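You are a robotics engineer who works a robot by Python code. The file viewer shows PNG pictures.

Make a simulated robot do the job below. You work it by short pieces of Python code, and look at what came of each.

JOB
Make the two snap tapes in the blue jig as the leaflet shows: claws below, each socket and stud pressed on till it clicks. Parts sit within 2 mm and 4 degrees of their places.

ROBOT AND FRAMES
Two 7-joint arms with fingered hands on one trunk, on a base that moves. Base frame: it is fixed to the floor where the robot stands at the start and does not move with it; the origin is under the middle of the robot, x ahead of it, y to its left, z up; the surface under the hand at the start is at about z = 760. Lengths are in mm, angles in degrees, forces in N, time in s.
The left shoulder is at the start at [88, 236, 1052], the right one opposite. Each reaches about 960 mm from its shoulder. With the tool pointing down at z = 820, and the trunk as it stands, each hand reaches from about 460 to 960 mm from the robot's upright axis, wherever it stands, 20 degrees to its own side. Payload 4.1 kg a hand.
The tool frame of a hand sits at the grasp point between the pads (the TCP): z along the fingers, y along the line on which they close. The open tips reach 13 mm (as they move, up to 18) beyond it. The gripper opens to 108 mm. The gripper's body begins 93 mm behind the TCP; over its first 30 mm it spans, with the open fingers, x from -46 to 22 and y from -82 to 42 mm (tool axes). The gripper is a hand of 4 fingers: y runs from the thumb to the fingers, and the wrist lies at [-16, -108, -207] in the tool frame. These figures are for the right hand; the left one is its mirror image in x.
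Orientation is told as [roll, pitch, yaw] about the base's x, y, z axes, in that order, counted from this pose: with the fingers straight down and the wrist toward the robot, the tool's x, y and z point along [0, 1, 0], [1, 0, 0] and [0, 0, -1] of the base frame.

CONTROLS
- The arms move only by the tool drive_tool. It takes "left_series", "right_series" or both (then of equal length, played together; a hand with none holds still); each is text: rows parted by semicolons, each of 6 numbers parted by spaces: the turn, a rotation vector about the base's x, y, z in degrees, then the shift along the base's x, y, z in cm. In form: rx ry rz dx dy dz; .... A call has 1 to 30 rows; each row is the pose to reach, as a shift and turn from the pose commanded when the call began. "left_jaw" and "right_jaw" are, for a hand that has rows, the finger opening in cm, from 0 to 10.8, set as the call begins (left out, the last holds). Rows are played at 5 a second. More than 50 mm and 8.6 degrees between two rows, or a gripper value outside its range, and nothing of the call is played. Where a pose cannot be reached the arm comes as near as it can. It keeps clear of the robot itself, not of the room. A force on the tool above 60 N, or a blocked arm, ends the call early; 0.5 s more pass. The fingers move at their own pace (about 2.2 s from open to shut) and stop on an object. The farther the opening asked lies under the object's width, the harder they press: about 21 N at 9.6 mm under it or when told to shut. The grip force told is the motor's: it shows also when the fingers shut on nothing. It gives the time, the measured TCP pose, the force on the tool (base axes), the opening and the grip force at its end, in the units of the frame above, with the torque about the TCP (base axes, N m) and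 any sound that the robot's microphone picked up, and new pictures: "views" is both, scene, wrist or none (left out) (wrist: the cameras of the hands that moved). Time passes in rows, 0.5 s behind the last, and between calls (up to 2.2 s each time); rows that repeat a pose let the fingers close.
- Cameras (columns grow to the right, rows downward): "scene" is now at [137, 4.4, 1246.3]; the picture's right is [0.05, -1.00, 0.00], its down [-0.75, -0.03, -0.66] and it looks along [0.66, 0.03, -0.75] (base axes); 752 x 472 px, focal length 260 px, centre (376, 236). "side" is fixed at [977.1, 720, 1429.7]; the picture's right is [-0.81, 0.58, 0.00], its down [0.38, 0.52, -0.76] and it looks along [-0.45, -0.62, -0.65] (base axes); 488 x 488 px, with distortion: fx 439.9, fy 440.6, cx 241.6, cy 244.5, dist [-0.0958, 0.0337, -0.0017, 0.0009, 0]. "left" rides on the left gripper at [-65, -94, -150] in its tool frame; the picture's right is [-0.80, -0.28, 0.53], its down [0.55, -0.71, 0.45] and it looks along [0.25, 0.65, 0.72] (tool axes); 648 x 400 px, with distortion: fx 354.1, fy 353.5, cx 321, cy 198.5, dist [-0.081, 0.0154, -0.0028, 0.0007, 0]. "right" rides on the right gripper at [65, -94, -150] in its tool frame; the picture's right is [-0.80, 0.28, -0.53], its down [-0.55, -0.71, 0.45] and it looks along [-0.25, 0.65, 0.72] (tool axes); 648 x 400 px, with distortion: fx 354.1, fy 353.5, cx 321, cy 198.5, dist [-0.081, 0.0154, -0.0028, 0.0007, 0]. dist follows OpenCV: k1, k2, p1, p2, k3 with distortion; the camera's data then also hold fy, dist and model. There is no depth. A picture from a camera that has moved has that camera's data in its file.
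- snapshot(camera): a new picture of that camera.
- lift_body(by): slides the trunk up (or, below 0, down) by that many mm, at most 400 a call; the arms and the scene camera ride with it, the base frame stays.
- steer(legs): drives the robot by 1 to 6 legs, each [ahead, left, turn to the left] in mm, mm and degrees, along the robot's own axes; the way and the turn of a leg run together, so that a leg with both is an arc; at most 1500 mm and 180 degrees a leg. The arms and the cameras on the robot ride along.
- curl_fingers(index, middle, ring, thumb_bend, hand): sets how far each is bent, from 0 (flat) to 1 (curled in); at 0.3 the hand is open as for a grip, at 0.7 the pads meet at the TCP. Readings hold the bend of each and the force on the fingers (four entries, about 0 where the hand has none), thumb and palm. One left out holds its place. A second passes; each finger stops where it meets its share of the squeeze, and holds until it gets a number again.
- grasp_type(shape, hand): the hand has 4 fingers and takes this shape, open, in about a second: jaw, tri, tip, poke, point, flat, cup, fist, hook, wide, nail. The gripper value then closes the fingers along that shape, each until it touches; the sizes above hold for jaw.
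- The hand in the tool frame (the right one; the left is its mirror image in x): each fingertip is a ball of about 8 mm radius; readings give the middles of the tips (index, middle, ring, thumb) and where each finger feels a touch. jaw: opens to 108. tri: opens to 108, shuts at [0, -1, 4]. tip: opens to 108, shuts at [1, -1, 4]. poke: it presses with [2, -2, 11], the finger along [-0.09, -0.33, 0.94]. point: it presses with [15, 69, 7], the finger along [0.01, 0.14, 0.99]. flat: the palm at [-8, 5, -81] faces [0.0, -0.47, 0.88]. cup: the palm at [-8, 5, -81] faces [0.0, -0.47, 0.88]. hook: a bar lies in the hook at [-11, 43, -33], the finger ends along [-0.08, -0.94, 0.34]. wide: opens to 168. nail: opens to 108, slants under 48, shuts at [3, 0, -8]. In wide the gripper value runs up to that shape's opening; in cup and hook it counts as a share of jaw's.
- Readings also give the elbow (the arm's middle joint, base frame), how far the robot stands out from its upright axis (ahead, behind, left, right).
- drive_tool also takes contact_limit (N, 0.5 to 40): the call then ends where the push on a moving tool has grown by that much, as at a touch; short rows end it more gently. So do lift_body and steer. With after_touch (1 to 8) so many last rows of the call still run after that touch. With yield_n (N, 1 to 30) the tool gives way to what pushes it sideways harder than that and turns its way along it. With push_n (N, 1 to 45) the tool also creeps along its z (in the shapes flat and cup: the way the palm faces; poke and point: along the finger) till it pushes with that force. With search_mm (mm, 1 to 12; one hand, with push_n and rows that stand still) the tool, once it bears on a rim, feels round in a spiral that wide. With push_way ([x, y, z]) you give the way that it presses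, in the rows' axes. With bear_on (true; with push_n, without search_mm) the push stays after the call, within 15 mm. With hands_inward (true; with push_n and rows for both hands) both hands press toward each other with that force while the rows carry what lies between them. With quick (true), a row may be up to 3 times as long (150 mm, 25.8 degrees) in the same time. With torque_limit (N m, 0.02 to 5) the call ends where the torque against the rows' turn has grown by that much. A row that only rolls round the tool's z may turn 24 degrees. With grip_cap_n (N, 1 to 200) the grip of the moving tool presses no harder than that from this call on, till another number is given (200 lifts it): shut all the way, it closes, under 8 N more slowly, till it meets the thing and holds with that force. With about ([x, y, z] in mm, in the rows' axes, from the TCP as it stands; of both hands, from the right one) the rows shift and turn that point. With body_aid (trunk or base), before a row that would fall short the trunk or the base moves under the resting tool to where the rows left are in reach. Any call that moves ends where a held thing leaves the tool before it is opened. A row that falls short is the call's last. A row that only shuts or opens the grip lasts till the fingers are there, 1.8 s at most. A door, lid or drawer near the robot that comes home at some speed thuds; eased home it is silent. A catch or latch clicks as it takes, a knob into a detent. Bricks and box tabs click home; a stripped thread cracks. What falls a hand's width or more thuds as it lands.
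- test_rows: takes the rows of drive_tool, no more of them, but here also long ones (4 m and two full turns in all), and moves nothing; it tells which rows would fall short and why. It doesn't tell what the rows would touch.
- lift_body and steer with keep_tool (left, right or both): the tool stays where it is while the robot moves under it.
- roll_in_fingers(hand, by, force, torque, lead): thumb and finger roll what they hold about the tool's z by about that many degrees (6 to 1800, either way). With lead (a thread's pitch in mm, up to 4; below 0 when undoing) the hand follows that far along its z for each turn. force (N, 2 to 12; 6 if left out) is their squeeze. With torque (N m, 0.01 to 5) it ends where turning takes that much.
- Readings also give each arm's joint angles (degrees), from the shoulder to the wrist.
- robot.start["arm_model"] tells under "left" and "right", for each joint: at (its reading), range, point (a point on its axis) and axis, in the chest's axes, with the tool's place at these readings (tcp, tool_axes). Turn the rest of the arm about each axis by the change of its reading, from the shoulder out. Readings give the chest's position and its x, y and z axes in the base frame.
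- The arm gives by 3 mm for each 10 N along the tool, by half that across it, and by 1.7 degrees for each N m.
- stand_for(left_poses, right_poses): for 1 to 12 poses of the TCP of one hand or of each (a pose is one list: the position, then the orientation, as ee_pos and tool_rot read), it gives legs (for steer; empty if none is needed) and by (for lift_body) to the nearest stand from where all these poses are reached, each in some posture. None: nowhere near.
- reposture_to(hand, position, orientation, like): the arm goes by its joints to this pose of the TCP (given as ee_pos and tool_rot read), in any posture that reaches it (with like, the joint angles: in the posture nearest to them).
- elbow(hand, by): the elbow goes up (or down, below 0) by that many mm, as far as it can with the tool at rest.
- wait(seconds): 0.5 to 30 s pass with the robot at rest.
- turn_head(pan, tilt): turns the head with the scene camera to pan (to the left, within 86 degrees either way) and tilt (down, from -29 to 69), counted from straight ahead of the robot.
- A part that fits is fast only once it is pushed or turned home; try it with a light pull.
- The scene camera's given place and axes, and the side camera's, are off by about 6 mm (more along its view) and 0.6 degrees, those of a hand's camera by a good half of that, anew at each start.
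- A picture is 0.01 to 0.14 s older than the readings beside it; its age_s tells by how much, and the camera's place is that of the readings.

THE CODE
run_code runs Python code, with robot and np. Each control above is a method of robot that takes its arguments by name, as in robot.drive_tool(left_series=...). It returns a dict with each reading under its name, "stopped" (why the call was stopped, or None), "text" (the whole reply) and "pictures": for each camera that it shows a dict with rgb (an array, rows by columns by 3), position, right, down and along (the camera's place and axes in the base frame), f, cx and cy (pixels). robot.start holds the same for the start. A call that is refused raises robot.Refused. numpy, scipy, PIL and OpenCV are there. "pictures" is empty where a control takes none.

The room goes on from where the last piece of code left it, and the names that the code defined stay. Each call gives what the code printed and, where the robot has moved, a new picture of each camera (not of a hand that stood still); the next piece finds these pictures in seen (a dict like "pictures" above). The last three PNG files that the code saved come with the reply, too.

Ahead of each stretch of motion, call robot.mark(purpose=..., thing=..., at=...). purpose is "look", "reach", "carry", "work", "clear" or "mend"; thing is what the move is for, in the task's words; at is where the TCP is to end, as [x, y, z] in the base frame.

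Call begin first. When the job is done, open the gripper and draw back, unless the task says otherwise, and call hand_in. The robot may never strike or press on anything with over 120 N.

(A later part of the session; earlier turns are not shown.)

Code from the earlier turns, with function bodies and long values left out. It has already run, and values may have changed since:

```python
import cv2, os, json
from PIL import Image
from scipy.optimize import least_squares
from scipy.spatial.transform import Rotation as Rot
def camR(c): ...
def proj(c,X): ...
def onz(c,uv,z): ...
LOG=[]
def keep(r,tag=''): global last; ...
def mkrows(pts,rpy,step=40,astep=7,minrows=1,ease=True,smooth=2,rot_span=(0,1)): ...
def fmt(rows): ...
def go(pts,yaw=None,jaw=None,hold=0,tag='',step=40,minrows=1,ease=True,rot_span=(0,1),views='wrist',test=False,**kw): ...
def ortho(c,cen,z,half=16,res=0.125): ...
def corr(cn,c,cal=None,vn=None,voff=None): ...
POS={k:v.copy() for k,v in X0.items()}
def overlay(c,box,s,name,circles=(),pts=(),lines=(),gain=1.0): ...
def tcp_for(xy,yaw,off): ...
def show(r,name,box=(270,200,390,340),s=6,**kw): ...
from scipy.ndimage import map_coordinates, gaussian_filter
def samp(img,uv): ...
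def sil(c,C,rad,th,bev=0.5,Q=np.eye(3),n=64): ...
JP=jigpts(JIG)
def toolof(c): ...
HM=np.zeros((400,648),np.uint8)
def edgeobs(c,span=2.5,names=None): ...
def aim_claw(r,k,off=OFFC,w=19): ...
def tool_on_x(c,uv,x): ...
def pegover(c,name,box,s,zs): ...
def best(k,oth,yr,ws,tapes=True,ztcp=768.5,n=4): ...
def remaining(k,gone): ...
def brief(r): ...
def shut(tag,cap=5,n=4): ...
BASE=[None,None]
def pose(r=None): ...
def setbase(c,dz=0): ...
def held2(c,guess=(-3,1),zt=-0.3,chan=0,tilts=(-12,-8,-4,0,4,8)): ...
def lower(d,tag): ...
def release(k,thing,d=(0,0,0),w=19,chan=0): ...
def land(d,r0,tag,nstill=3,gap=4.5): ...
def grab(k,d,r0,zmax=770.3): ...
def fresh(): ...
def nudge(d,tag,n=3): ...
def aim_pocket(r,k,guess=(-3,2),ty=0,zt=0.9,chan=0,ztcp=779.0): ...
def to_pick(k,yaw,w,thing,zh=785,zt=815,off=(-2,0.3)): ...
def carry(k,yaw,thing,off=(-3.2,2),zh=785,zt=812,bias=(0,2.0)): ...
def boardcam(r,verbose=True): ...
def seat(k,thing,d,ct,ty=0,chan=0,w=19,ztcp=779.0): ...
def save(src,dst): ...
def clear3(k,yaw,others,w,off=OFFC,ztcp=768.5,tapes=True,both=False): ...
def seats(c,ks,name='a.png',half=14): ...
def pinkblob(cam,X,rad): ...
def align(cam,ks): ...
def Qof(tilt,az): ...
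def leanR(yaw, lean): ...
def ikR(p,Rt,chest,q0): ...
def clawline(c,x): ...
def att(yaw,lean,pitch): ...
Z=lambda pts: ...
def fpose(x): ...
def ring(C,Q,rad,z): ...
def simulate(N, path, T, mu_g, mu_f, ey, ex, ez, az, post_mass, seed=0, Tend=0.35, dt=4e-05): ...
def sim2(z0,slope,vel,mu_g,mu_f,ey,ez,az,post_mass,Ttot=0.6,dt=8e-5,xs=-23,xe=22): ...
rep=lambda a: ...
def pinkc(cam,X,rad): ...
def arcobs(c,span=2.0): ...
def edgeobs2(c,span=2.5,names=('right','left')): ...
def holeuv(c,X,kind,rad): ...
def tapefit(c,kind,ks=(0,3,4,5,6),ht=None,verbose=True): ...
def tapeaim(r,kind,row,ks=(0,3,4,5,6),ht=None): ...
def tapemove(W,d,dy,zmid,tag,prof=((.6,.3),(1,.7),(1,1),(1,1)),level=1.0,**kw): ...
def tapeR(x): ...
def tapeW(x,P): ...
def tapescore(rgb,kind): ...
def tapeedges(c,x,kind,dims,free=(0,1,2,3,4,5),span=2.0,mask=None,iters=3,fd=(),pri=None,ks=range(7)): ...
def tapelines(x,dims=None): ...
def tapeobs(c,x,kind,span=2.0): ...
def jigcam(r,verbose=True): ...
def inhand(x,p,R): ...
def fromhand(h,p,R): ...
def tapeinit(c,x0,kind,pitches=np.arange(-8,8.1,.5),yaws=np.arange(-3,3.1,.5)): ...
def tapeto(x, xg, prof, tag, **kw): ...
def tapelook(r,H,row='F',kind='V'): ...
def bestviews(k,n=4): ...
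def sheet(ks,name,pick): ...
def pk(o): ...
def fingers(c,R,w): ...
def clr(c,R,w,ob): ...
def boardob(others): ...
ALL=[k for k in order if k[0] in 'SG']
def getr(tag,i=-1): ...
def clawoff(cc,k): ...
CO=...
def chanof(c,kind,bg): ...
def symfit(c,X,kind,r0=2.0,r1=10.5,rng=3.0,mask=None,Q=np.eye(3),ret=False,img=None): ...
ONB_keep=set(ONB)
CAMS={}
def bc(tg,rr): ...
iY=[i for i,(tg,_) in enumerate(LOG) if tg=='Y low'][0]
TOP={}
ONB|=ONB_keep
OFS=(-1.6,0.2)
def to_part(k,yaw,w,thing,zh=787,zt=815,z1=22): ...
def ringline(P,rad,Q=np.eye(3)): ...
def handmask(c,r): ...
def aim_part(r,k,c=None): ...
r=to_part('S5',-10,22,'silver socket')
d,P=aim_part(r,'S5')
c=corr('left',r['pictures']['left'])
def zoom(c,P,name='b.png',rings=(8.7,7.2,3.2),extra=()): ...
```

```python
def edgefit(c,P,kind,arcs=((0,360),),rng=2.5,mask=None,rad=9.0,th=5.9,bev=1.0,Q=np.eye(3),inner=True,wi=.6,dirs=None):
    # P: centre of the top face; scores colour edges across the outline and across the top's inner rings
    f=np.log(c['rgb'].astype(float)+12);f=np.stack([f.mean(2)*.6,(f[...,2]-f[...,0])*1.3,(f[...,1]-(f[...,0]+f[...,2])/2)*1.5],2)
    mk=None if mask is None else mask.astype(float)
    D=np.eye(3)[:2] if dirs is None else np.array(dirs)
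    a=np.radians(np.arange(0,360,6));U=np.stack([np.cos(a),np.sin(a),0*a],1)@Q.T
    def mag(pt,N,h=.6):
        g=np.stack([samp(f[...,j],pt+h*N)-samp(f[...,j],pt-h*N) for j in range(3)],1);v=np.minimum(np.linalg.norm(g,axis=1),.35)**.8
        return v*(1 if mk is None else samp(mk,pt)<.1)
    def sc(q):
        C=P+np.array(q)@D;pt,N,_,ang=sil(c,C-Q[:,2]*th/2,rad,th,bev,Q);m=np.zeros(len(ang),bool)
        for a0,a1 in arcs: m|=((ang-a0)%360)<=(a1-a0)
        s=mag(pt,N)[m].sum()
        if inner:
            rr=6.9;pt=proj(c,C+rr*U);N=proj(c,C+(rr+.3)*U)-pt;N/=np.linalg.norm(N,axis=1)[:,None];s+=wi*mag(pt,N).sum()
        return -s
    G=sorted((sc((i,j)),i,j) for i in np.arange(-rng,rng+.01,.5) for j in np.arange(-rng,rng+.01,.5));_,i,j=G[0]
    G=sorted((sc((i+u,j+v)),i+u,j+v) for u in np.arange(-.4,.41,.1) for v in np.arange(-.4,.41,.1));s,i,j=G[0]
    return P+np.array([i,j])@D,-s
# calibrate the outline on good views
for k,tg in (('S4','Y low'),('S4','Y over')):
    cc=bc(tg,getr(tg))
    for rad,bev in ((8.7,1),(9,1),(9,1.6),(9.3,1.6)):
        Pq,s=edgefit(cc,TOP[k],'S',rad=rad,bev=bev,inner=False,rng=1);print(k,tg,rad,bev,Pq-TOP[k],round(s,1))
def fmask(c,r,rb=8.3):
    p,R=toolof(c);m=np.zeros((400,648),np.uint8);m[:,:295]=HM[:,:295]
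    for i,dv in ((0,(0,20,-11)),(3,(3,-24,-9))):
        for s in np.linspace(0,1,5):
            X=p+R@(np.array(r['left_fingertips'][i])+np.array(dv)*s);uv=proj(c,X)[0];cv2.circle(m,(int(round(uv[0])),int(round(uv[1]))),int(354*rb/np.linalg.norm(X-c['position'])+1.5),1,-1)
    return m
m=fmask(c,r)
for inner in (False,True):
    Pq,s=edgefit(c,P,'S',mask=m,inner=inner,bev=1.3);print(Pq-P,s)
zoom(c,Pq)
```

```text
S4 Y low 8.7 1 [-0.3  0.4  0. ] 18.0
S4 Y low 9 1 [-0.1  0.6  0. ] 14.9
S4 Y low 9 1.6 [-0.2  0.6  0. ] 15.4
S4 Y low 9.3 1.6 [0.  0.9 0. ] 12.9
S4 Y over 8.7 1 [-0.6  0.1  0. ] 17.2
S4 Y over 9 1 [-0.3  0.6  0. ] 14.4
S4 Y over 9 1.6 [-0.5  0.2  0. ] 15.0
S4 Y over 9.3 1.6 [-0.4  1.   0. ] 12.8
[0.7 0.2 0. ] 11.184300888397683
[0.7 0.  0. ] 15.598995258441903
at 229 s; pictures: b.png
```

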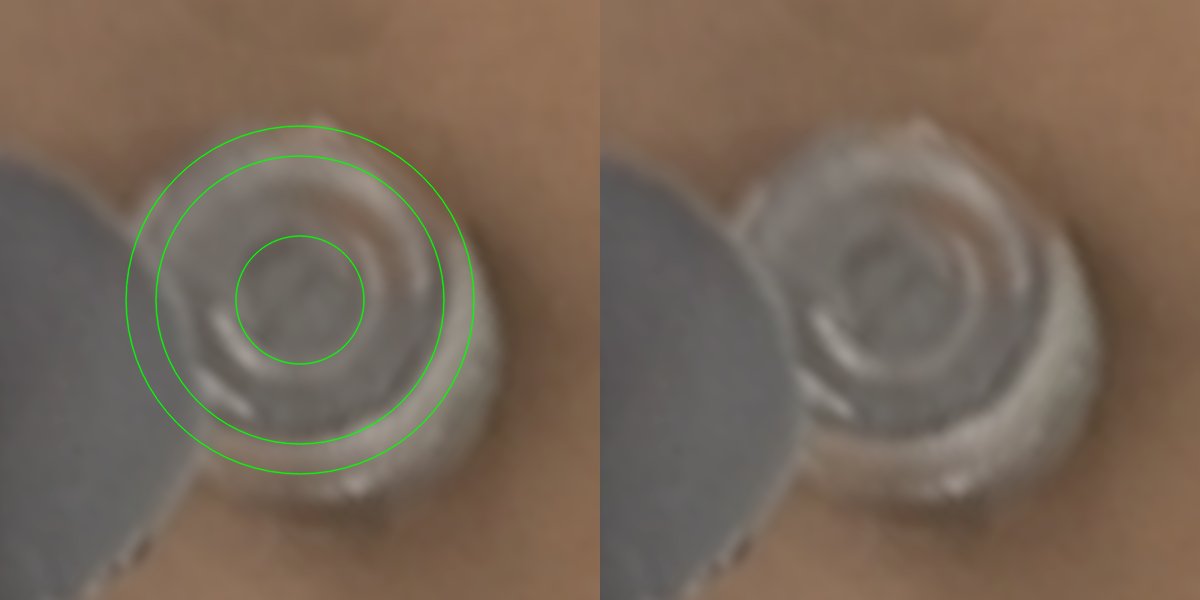

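```python
for k,tg in (('S4','Y low'),('S4','Y over')):
    cc=bc(tg,getr(tg))
    for rad,bev in ((8.3,1),(8.5,.6),(8.5,1),(8.5,1.5),(8.7,1.5)):
        Pq_,s=edgefit(cc,TOP[k],'S',rad=rad,bev=bev,inner=False,rng=1);print(k,tg,rad,bev,Pq_-TOP[k],round(s,1))
p,R=toolof(c);d=np.r_[Pq[:2]-(p+R@np.r_[OFS,0])[:2],767.7-p[2]];print(d)
r=land(d,r,'S5 land')
c=corr('left',r['pictures']['left']);p,R=toolof(c);print(p)
Pq,s=edgefit(c,p+R@np.r_[OFS,-4.4],'S',mask=fmask(c,r),rad=8.6,bev=1.1);print((Pq-p)@R,s)
zoom(c,Pq);show(r,'c.png',box=(280,220,380,320),s=8,gain=1.3);
```

```text
S4 Y low 8.3 1 [-0.1 -0.1  0. ] 19.7
S4 Y low 8.5 0.6 [-0.4 -0.1  0. ] 18.0
S4 Y low 8.5 1 [-0.3  0.   0. ] 18.2
S4 Y low 8.5 1.5 [-0.1 -0.1  0. ] 18.4
S4 Y low 8.7 1.5 [-0.2  0.3  0. ] 17.4
S4 Y over 8.3 1 [ 0.4 -0.3  0. ] 22.7
S4 Y over 8.5 0.6 [-0.2 -0.1  0. ] 18.2
S4 Y over 8.5 1 [-0.1 -0.2  0. ] 18.7
S4 Y over 8.5 1.5 [ 0.  -0.2  0. ] 19.3
S4 Y over 8.7 1.5 [-0.6  0.   0. ] 17.1
[ -1.54  -1.19 -18.56]
t 230.1 stop None pos [708.92  70.96 768.96] rot [ -0.16  -0.57 -10.09] F [-0.2, -0.3, 3.1] T [-0.03, -0.01, -0.04] w 22.1 g 0.0 ff [2.6, 0.0, 0.0, 0.0, 0.8, 0.0]
   tips [-2.1, 18.8, -8.1] [-0.3, -18.9, -8.5] touch [[-6.4, 15.5, 0.6], None, None, [-5.6, -14.6, 0.7]] meanF [0.66, 0.05, 2.35]
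[708.92  70.96 768.96]
[-1.06  1.53 -4.39] 23.229767823722568
at 230 s; pictures: scene, left, side, b.png, c.png
```

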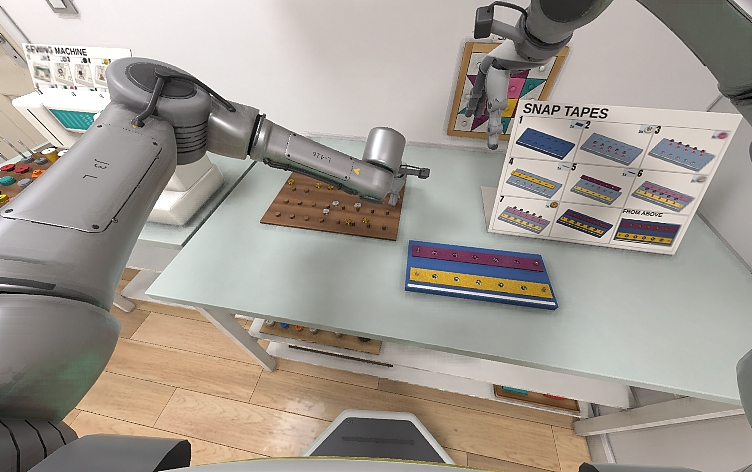

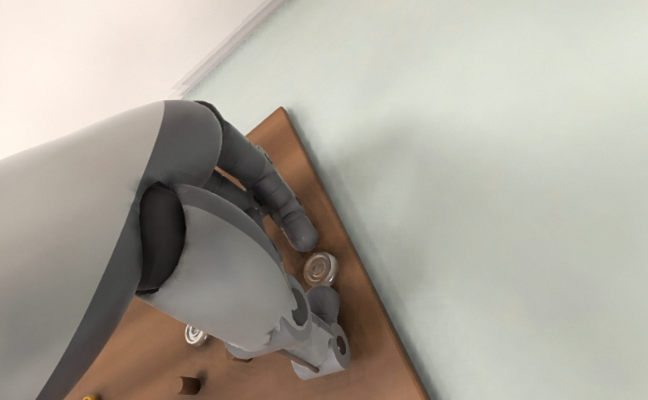

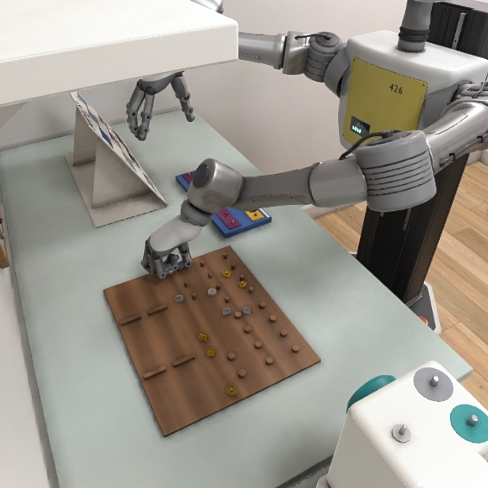

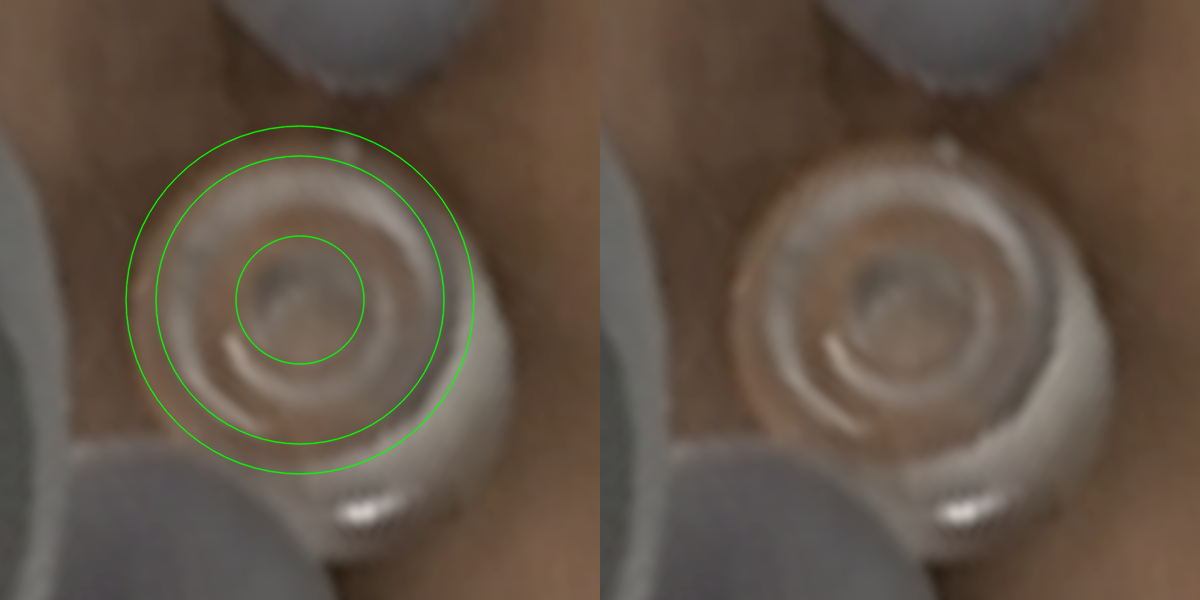

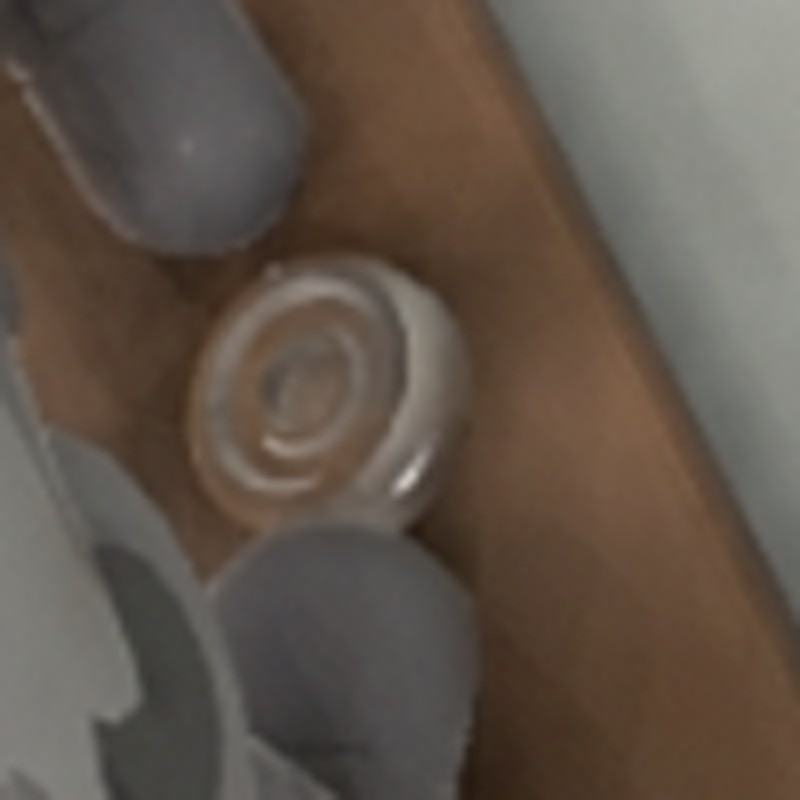

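```python
RAD=8.5
r=shut('S5 shut')
c=corr('left',r['pictures']['left']);p,R=toolof(c);print(p)
Pq,s=edgefit(c,p+R@np.r_[OFS,-4.4],'S',mask=fmask(c,r),rad=RAD,bev=1.2);print((Pq-p)@R,s)
zoom(c,Pq,rings=(8.5,3.2));show(r,'c.png',box=(280,220,380,320),s=8,gain=1.3);
```

```text
t 231.4 stop None pos [707.9   71.05 769.16] rot [  0.01  -0.45 -10.09] F [1.1, 0.2, 2.2] T [0.0, 0.01, 0.03] w 12.2 g 5.0 ff [5.0, 0.0, 0.1, 0.0, 3.6, 0.0]
   tips [-1.7, 14.5, -8.6] [-1.4, -11.0, -8.8] touch [[-2.1, 10.7, -4.1], None, None, [-2.7, -6.8, -3.8]] meanF [2.14, -0.24, 3.71]
[707.9   71.05 769.16]
[-3.27  2.22 -4.38] 13.759102042673874
at 231 s; pictures: scene, left, side, b.png, c.png
```

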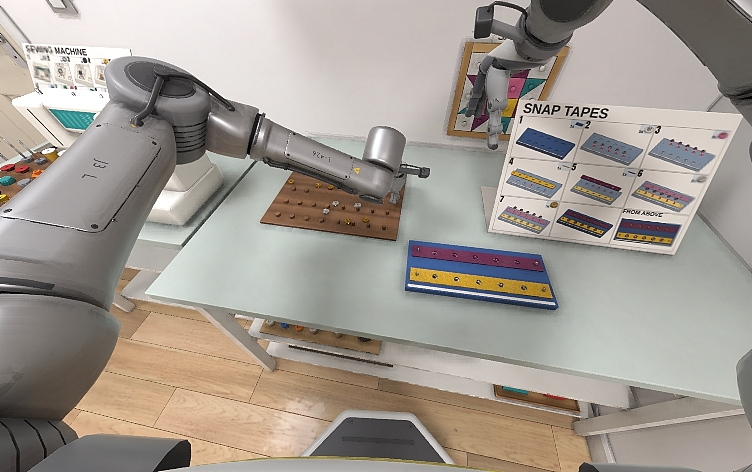

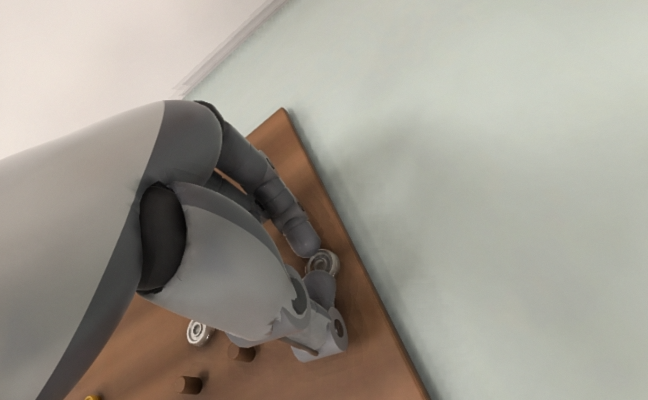

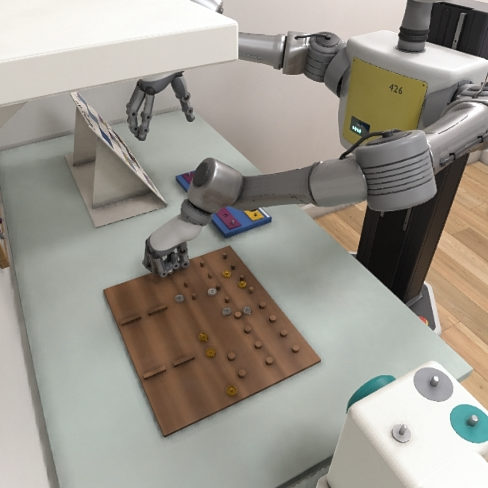

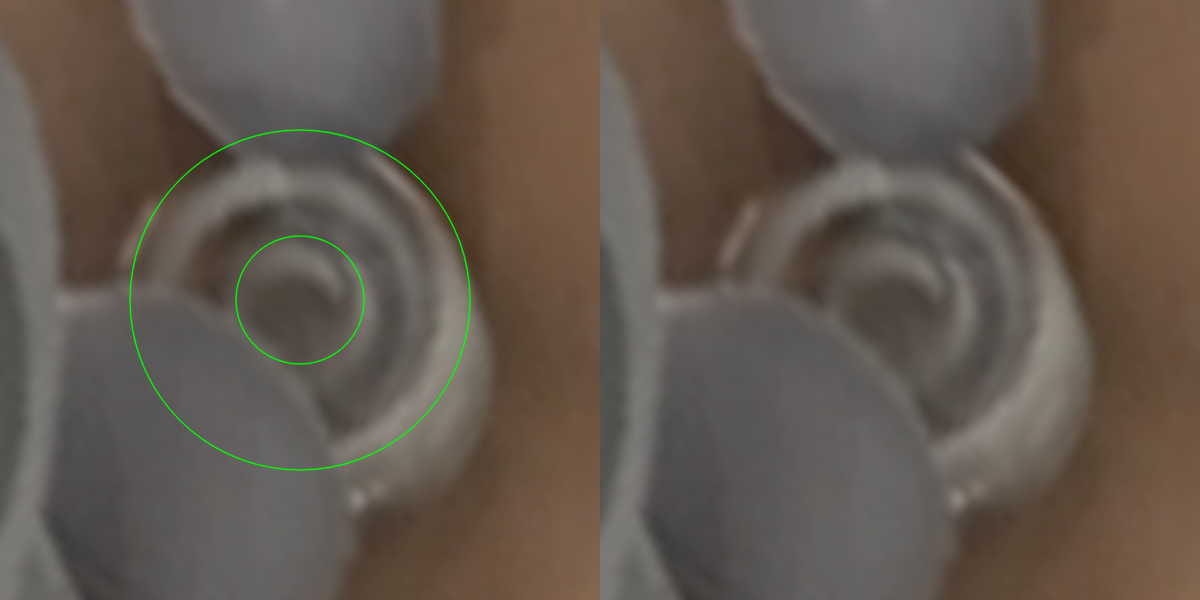

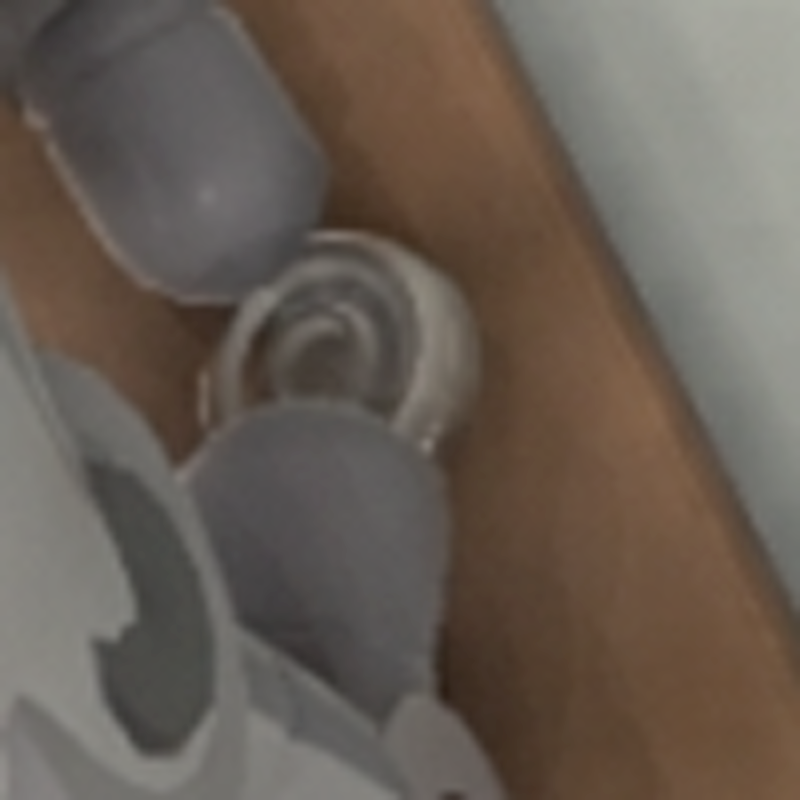

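```python
def tgt(k): return JP[k]+np.r_[CO[k],0]
def carry2(k,yaw,thing,off=(-2.9,1.9),zh=790,zt=808,bias=(0,-1.0),step=42):
    p,Rc=pose();t=tcp_for(tgt(k),yaw,off)+np.array(bias)
    robot.mark(purpose='carry',thing=thing,at=[*t,781])
    lift=[np.r_[0,0,0,0,0,z] for z in (.6,1.4)]
    BASE[0]=last;BASE[1]=(p+[0,0,14],Rc)
    u=(t-p[:2])/np.linalg.norm(t-p[:2])
    rows=mkrows([[*p[:2],p[2]+26],[*(p[:2]+u*35),zt],[*(t-u*30),zt],[*t,zh+11],[*t,zh]],[0,0,yaw],step=step,rot_span=(.1,.85))
    BASE[1]=(p,Rc)
    rows=lift+[x+[0,0,0,0,0,1.4] for x in rows];rows+=[rows[-1]]
    tr=robot.test_rows(left_series=fmt(rows))['text']
    if not tr.startswith('every'): print(tr);raise RuntimeError('reach')
    r=keep(robot.drive_tool(left_series=fmt(rows),views='wrist'),k+' hover');brief(r)
    if r['stopped']: raise RuntimeError('stopped')
    return r
BASE[0]=last;BASE[1]=(np.r_[708.4,70.7,768.2],R)
r=carry2('N1',-10,'silver socket')
c=jigcam(r);setbase(c);p,R=toolof(c);print(p)
for zt_ in (-4.4,-3.4,-2.4):
    Pq,s=edgefit(c,p+R@np.r_[-2.9,1.9,zt_],'S',mask=fmask(c,r),rad=RAD,bev=1.2);print((Pq-p)@R,s)
zoom(c,Pq,rings=(8.5,3.2));overlay(c,(280,220,380,320),8,'c.png',gain=1.3,circles=[(tgt('N1')+[0,0,2.8],5.6,(255,0,0))]);
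```

```text
t 234.3 stop None pos [440.2   -6.16 790.44] rot [ 0.03 -0.   -9.91] F [0.2, 0.4, 0.2] T [0.05, 0.02, 0.0] w 8.7 g 2.9 ff [3.2, 0.0, 0.1, 0.0, 2.9, 0.0]
   tips [-2.1, 13.3, -7.2] [-1.5, -10.7, -8.7] touch [[-0.5, 10.9, 0.1], None, None, [-3.3, -7.5, -0.2]] meanF None
jig corr [ 0.3  -1.64 -0.5  -0.04 -0.08 -0.05] {'far': (16, -0.14), 'sin': (15, -0.08), 'sout': (14, 0.01)} arcs 0  {'Y': (80, 0.12), 'V': (54, 0.22)}
[440.74  -7.99 790.04]
[-4.34  0.63 -4.4 ] 15.488878190626732
[-3.83  1.25 -3.4 ] 15.076507785394437
[-3.82 -0.48 -2.4 ] 15.541896231693887
at 234 s; pictures: scene, left, side, b.png, c.png
```

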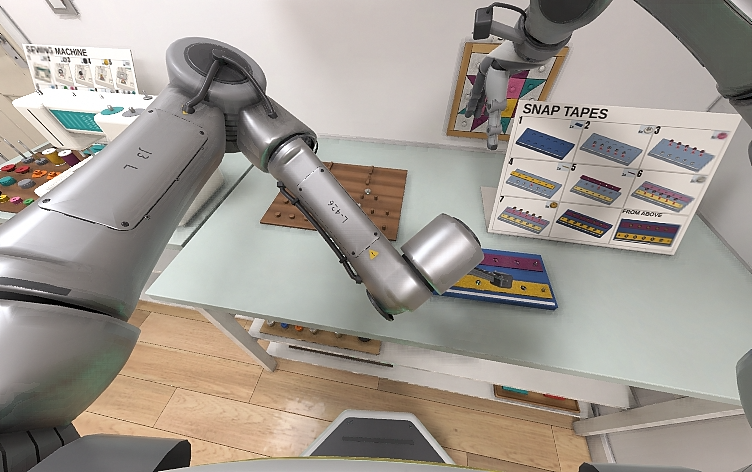

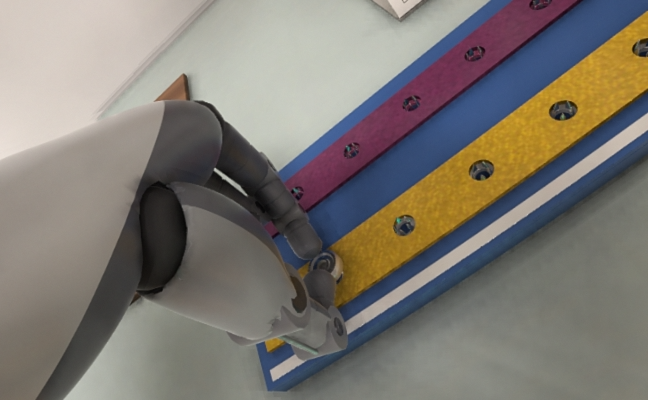

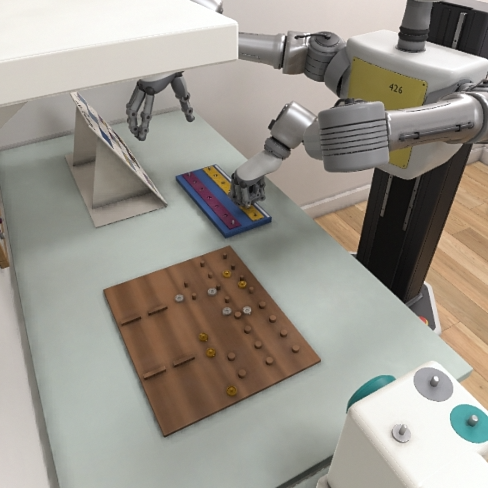

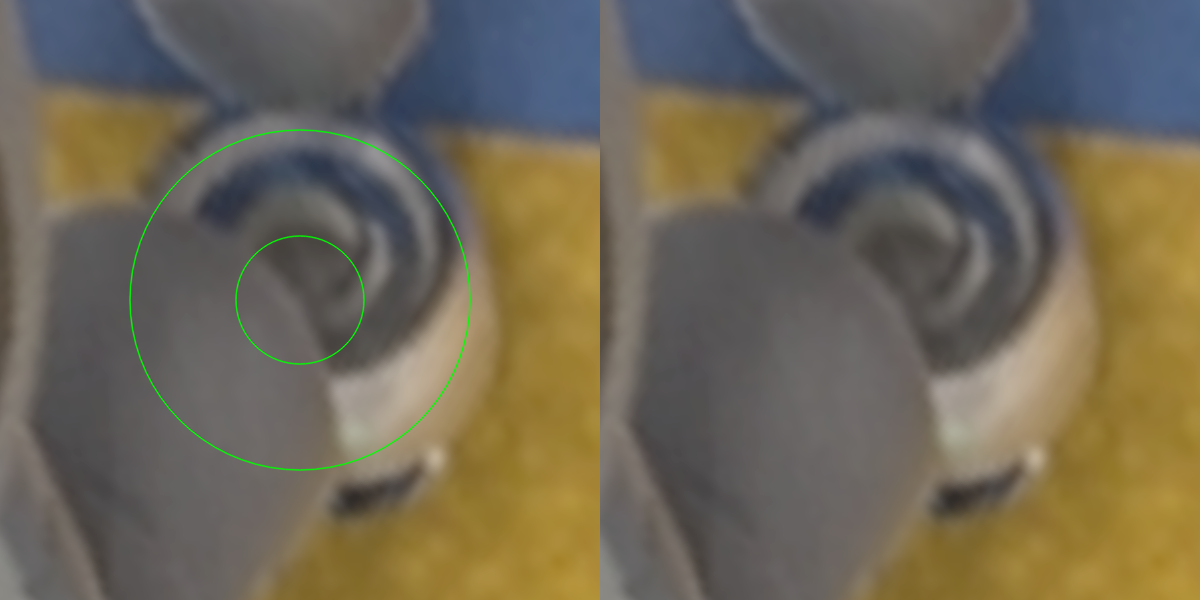

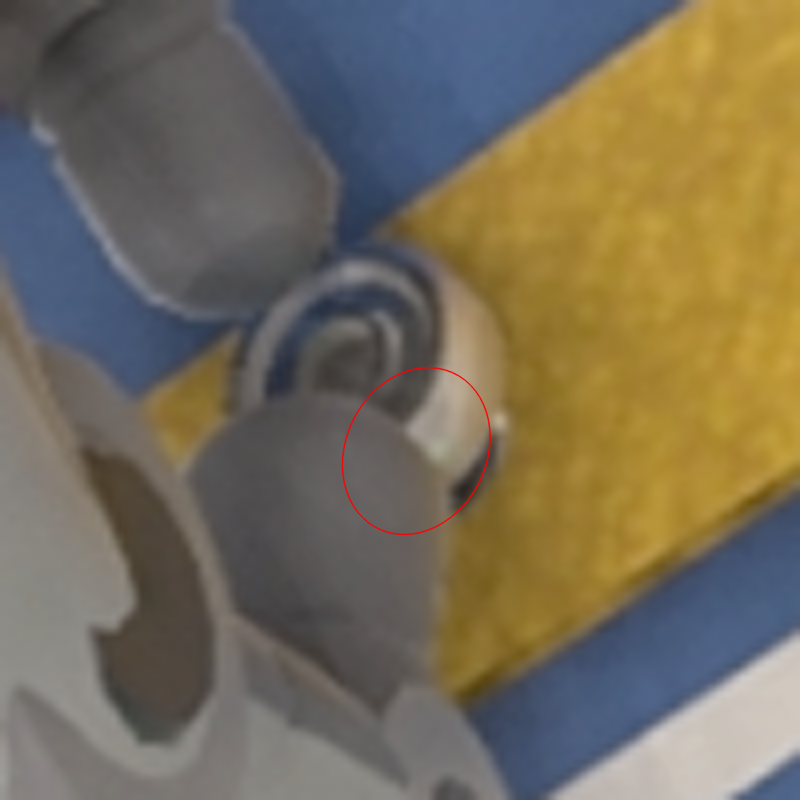

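```python
def symfit2(c,X,r0=2.0,r1=8.0,rng=2.5,mask=None,Q=np.eye(3),D=None):
    f=np.log(c['rgb'].astype(float)+12);chs=[f.mean(2),(f[...,2]-f[...,0])*1.0]
    a=np.radians(np.arange(0,360,5));rs=np.arange(r0,r1,.2);U=np.stack([np.cos(a),np.sin(a),0*a],1)@Q.T
    mk=None if mask is None else mask.astype(float);D=np.eye(3)[:2] if D is None else D
    def sc(q):
        C=X+np.array(q)@D;uv=proj(c,(C+rs[None,:,None]*U[:,None,:]).reshape(-1,3)).reshape(len(a),len(rs),2)
        w=np.ones(uv.shape[:2]) if mk is None else 1-np.clip(samp(mk,uv)*2,0,1);s=0
        for ch in chs:
            v=samp(ch,uv);g=np.gradient(gaussian_filter(v,(0,.8),mode='nearest'),axis=1)*w
            gs=gaussian_filter(g,(5,0),mode='wrap')      # rings stay in step over some 50 degrees
            gt=gaussian_filter(np.abs(g),(14,0),mode='wrap')
            s+=(gs**2).sum()+.0*(gt**2).sum()
        return -s
    G=sorted((sc((i,j)),i,j) for i in np.arange(-rng,rng+.01,.5) for j in np.arange(-rng,rng+.01,.5));_,i,j=G[0]
    G=sorted((sc((i+u,j+v)),i+u,j+v) for u in np.arange(-.4,.41,.1) for v in np.arange(-.4,.41,.1));s,i,j=G[0]
    return X+np.array([i,j])@D,-s
m=fmask(c,r)
for ty in (-12,-8,-4,0,4,8,12):
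    Q=R@Rot.from_rotvec(np.radians([0,ty,0])).as_matrix()@np.diag([1,-1,-1])
    Pq,s=symfit2(c,p+R@np.r_[-3,1.9,-2.6],mask=m,Q=Q,rng=2);P2,s2=edgefit(c,p+R@np.r_[-3,1.9,-2.6],'S',mask=m,rad=RAD,bev=1.2,Q=Q,inner=False,arcs=((-100,10),(170,230)),rng=1.5)
    print(ty,(Pq-p)@R,round(s,2),(P2-p)@R,round(s2,1))
Pq,s=symfit2(c,p+R@np.r_[-3,1.9,-2.6],mask=m,rng=2);zoom(c,Pq,rings=(8.5,6.6,4,3.1))
for tg in ('S5 hover','S5 land','S5 shut'):
    rr=getr(tg);cc=corr('left',rr['pictures']['left']);pp,RR=toolof(cc);X0=pp+RR@np.r_[OFS,-4.4] if tg!='S5 hover' else P
    Pq_,s=symfit2(cc,X0,mask=fmask(cc,rr));print(tg,(Pq_-pp)@RR,round(s,2))
def drawpart(c,P,Q=np.eye(3),name='c.png',extra=(),box=(295,235,365,305)):
    pt=sil(c,P-Q[:,2]*2.95,RAD,5.9,1.2,Q)[0];L=onz(c,np.vstack([pt,pt[:1]]),P[2])
    a=overlay(c,box,9,None,lines=[(L,(0,255,0)),(ringline(P,3.1,Q),(0,255,0)),(ringline(P,7.5,Q),(255,255,0))]+[(ringline(*e),(255,0,0)) for e in extra],gain=1.3)
    b=overlay(c,box,9,None,gain=1.3);Image.fromarray(np.hstack([a,b])).save(name)
drawpart(c,Pq,extra=[(tgt('N1')+[0,0,2.8],5.6)])
```

```text
-12 [-5.43  1.92 -2.6 ] 4.02 [-3.93  0.64 -2.6 ] 9.6
-8 [-5.42  2.02 -2.6 ] 4.27 [-4.01  0.76 -2.6 ] 8.9
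-4 [-5.4   2.12 -2.6 ] 4.46 [-3.79  1.43 -2.6 ] 8.7
0 [-5.38  2.22 -2.6 ] 4.57 [-3.97  1.56 -2.6 ] 9.0
4 [-5.36  2.31 -2.6 ] 4.61 [-3.85  2.25 -2.6 ] 9.7
8 [-5.35  2.41 -2.6 ] 4.62 [-3.9   1.96 -2.6 ] 10.1
12 [-5.33  2.51 -2.6 ] 4.59 [-4.23  1.81 -2.6 ] 10.2
S5 hover [-3.05 -0.62 13.36] 1.83
S5 land [-1.64  1.12 -4.39] 4.19
S5 shut [-2.79  1.53 -4.39] 2.13
at 234 s; pictures: b.png, c.png
```

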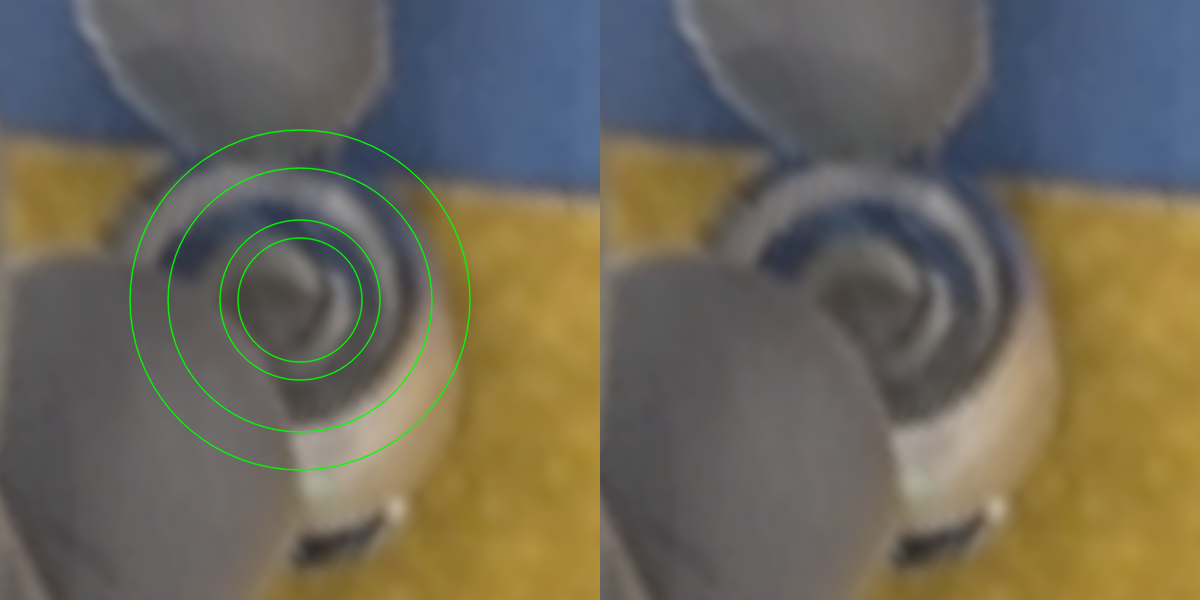

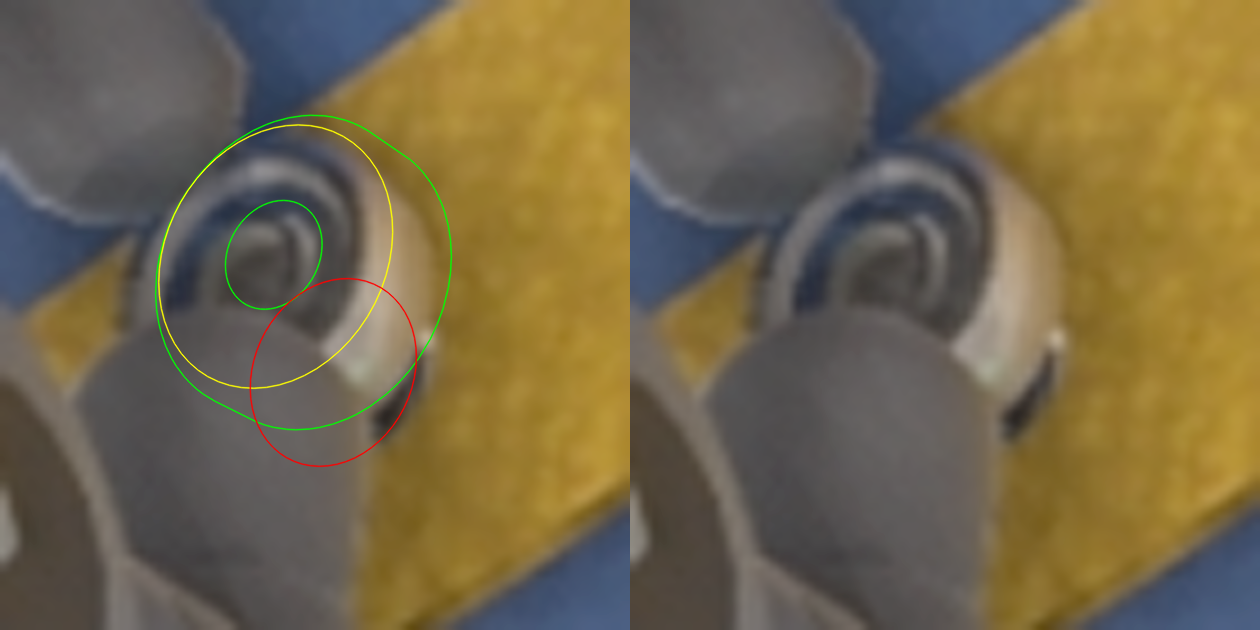

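```python
def tiltQ(R,ty,tx=0): return R@Rot.from_rotvec(np.radians([tx,ty,0])).as_matrix()@np.diag([1,-1,-1])
def featimg(c):
    f=np.log(c['rgb'].astype(float)+12);return np.stack([f.mean(2)*.8,(f[...,2]-f[...,0])*1.0,(f[...,1]-(f[...,0]+f[...,2])/2)*1.2],2)
def partfit(c,p,R,x0,mask,kind='S',free=(0,1,3),span=2.6,arcs=((-95,25),(165,235)),rtop=7.6,verbose=False,iters=4,tarcs=((-60,50),),pri=None):
    # x: top centre in the tool frame, tilt about y, tilt about x, radius, height, top radius
    f=featimg(c);mk=mask.astype(float);x=np.r_[x0,np.zeros(5-len(x0)),RAD,5.9,rtop].astype(float);free=list(free)
    def curves(x):
        Q=tiltQ(R,x[3],x[4]);C=p+R@x[:3]
        a=sil(c,C-Q[:,2]*x[6]/2,x[5],x[6],1.2,Q);b=sil(c,C,x[7],0.001,0,Q);return a,b
    inarc=lambda ang,arcs:np.any([((ang-a0)%360)<=(a1-a0) for a0,a1 in arcs],0) if len(arcs) else np.zeros(len(ang),bool)
    for it in range(iters):
        ss=np.arange(-span,span+.01,.1);obs=[]
        for ci,(pt,N,h,ang) in enumerate(curves(x)):
            uv=pt[:,None,:]+ss[None,:,None]*N[:,None,:]
            g=np.stack([np.gradient(gaussian_filter(samp(f[...,j],uv),(.7,3),mode='nearest'),axis=1) for j in range(3)],2)
            d=np.linalg.norm(g,axis=2) if ci==0 else g[...,0]
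            d=d*np.exp(-(ss/span/1.3)**2);j=d.argmax(1);w=d.max(1)
            ok=inarc(ang,arcs if ci==0 else tarcs)&(samp(mk,uv[np.arange(len(j)),j])<.1)&(j>0)&(j<len(ss)-1)&(w>.002)
            obs.append((ok,h+ss[j],np.clip(w/.012,0,1)))
        def fn(y):
            z=x.copy();z[free]=y
            return np.concatenate([(w*(cv_[2]-t))[ok] for cv_,(ok,t,w) in zip(curves(z),obs)]+[[(z[3])/60,z[4]/30]]+[[(z[i]-m_)/s_*.3 for i,m_,s_ in (pri or [])]])
        s=least_squares(fn,x[free],loss='cauchy',f_scale=.3);x[free]=s.x;span=max(1.4,span*.75)
    if verbose: print('   n',[int(o[0].sum()) for o in obs],'res',round(np.median(abs(s.fun)),2))
    return x,np.median(abs(s.fun))
def drawpart(c,p,R,x,name='c.png',extra=(),box=(295,235,365,305)):
    Q=tiltQ(R,x[3],x[4]);P=p+R@x[:3]
    pt=sil(c,P-Q[:,2]*x[6]/2,x[5],x[6],1.2,Q)[0];L=onz(c,np.vstack([pt,pt[:1]]),P[2])
    a=overlay(c,box,8,None,lines=[(L,(0,255,0)),(ringline(P,3.1,Q),(0,255,0)),(ringline(P,x[7],Q),(255,255,0))]+[(ringline(*e),(255,0,0)) for e in extra],gain=1.3)
    b=overlay(c,box,8,None,gain=1.3);im=np.hstack([a,b])
    if name: Image.fromarray(im).save(name)
    return im
ims=[]
for tg,x0 in (('S5 land',[-1.4,1.1,-4.4]),('S5 shut',[-2.9,1.7,-4.4])):
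    rr=getr(tg);cc=corr('left',rr['pictures']['left']);pp,RR=toolof(cc)
    x,e=partfit(cc,pp,RR,x0,fmask(cc,rr,7.6),free=(0,1,5,6,7),arcs=((-100,60),(130,260)),verbose=True);print(tg,x)
    ims.append(drawpart(cc,pp,RR,x,None))
    x,e=partfit(cc,pp,RR,x0,fmask(cc,rr,7.6),verbose=True);print(tg,x)
Image.fromarray(np.vstack(ims)).save('a.png')
for t0 in (-15,0,15):
    x,e=partfit(c,p,R,[-3.3,1.7,-2.6,t0],fmask(c,r,7.6),verbose=True,arcs=((-95,10),(165,235)));print(t0,x)
drawpart(c,p,R,x);
```

```text
n [51, 19] res 0.1
S5 land [-1.18  1.28 -4.4   0.    0.    8.98  7.06  7.9 ]
   n [33, 19] res 0.11
S5 land [-1.76  1.22 -4.4  -3.55  0.    8.5   5.9   7.6 ]
   n [33, 17] res 0.1
S5 shut [-3.2   2.15 -4.4   0.    0.    8.4   6.2   7.1 ]
   n [28, 16] res 0.16
S5 shut [-2.94  2.02 -4.4  -4.3   0.    8.5   5.9   7.6 ]
   n [25, 17] res 0.13
-15 [-3.45  2.64 -2.6   0.67  0.    8.5   5.9   7.6 ]
   n [24, 17] res 0.13
0 [-3.42  2.73 -2.6   1.51  0.    8.5   5.9   7.6 ]
   n [24, 17] res 0.13
15 [-3.41  2.74 -2.6   1.48  0.    8.5   5.9   7.6 ]
at 234 s; pictures: a.png, c.png
```

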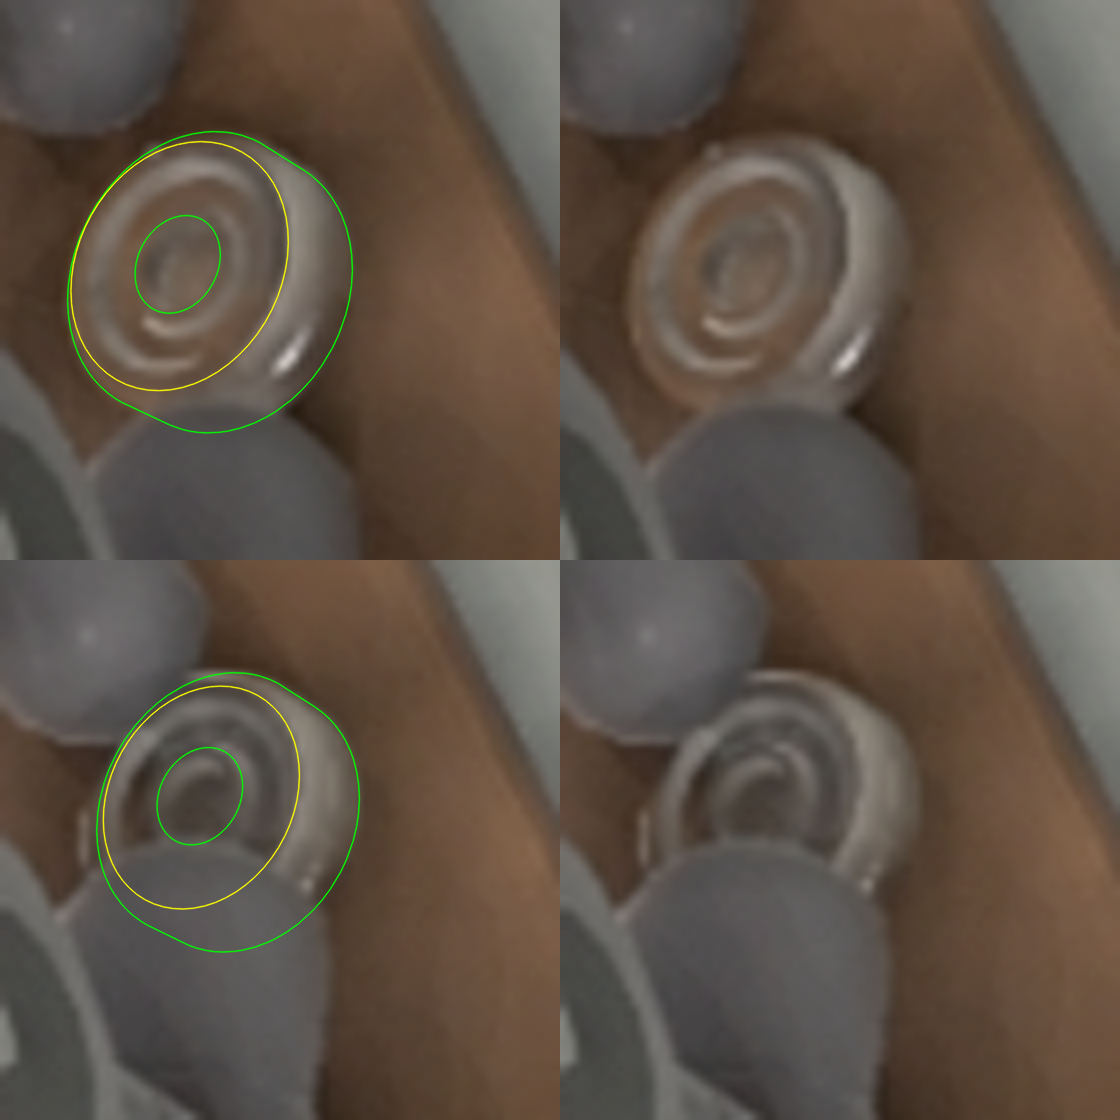

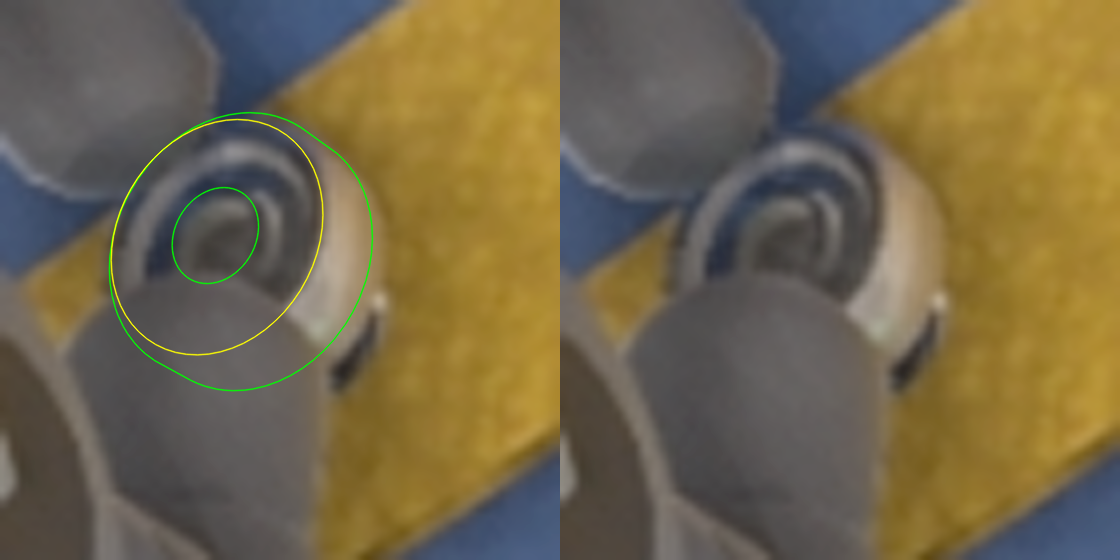

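```python
def partfit(c,p,R,x0,mask,free=(0,1,3),span=2.4,arcs=((-95,25),(165,235)),dims=(9,7,7.9),verbose=False,iters=4,tarcs=((-60,50),),pri=None,wl=.5):
    f=np.log(c['rgb'].astype(float)+12);f=np.stack([f.mean(2)*wl,(f[...,2]-f[...,0])*1.0,(f[...,1]-(f[...,0]+f[...,2])/2)*1.2],2)
    mk=mask.astype(float);x=np.r_[x0,np.zeros(5-len(x0)),dims].astype(float);free=list(free)
    def curves(x):
        Q=tiltQ(R,x[3],x[4]);C=p+R@x[:3]
        return sil(c,C-Q[:,2]*x[6]/2,x[5],x[6],1.2,Q),sil(c,C,x[7],0.001,0,Q)
    inarc=lambda ang,arcs:np.any([((ang-a0)%360)<=(a1-a0) for a0,a1 in arcs],0) if len(arcs) else np.zeros(len(ang),bool)
    for it in range(iters):
        ss=np.arange(-span,span+.01,.1);obs=[]
        for ci,(pt,N,h,ang) in enumerate(curves(x)):
            uv=pt[:,None,:]+ss[None,:,None]*N[:,None,:]
            g=np.stack([np.gradient(gaussian_filter(samp(f[...,j],uv),(.7,3),mode='nearest'),axis=1) for j in range(3)],2)
            d=np.linalg.norm(g,axis=2) if ci==0 else g[...,0]/wl*.8
            d=d*np.exp(-(ss/span/1.3)**2);j=d.argmax(1);w=d.max(1)
            ok=inarc(ang,arcs if ci==0 else tarcs)&(samp(mk,uv[np.arange(len(j)),j])<.1)&(j>0)&(j<len(ss)-1)&(w>.002)
            obs.append((ok,h+ss[j],np.clip(w/.012,0,1)))
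        def fn(y):
            z=x.copy();z[free]=y
            return np.concatenate([(w*(cv_[2]-t))[ok] for cv_,(ok,t,w) in zip(curves(z),obs)]+[[(z[3])/60,z[4]/30]]+[[(z[i]-m_)/s_*.3 for i,m_,s_ in (pri or [])]])
        s=least_squares(fn,x[free],loss='cauchy',f_scale=.3);x[free]=s.x;span=max(1.4,span*.75)
    if verbose: print('   n',[int(o[0].sum()) for o in obs],'res',round(np.median(abs(s.fun)),2))
    return x,np.median(abs(s.fun))
ims=[]
for tg,x0 in (('S5 land',[-1.6,.8,-5.1]),('S5 shut',[-2.6,1.2,-5.1])):
    rr=getr(tg);cc=corr('left',rr['pictures']['left']);pp,RR=toolof(cc)
    x,e=partfit(cc,pp,RR,x0,fmask(cc,rr,7.6),verbose=True);print(tg,x);ims.append(drawpart(cc,pp,RR,x,None))
Image.fromarray(np.vstack(ims)).save('a.png');ims=[]
for t0 in (-15,0,15):
    x,e=partfit(c,p,R,[-3.3,1.5,-3.4,t0],fmask(c,r,7.6),verbose=True,arcs=((-95,10),(165,235)));print(t0,x);ims.append(drawpart(c,p,R,x,None))
Image.fromarray(np.vstack(ims[::2])).save('c.png')
```

```text
n [33, 19] res 0.1
S5 land [-1.49  0.84 -5.1  -1.06  0.    9.    7.    7.9 ]
   n [29, 16] res 0.1
S5 shut [-2.58  1.74 -5.1  -0.82  0.    9.    7.    7.9 ]
   n [24, 16] res 0.22
-15 [-3.33  1.79 -3.4  -0.7   0.    9.    7.    7.9 ]
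   n [24, 16] res 0.21
0 [-3.32  1.75 -3.4  -0.72  0.    9.    7.    7.9 ]
   n [24, 17] res 0.17
15 [-3.34  2.   -3.4   0.28  0.    9.    7.    7.9 ]
at 234 s; pictures: a.png, c.png
```

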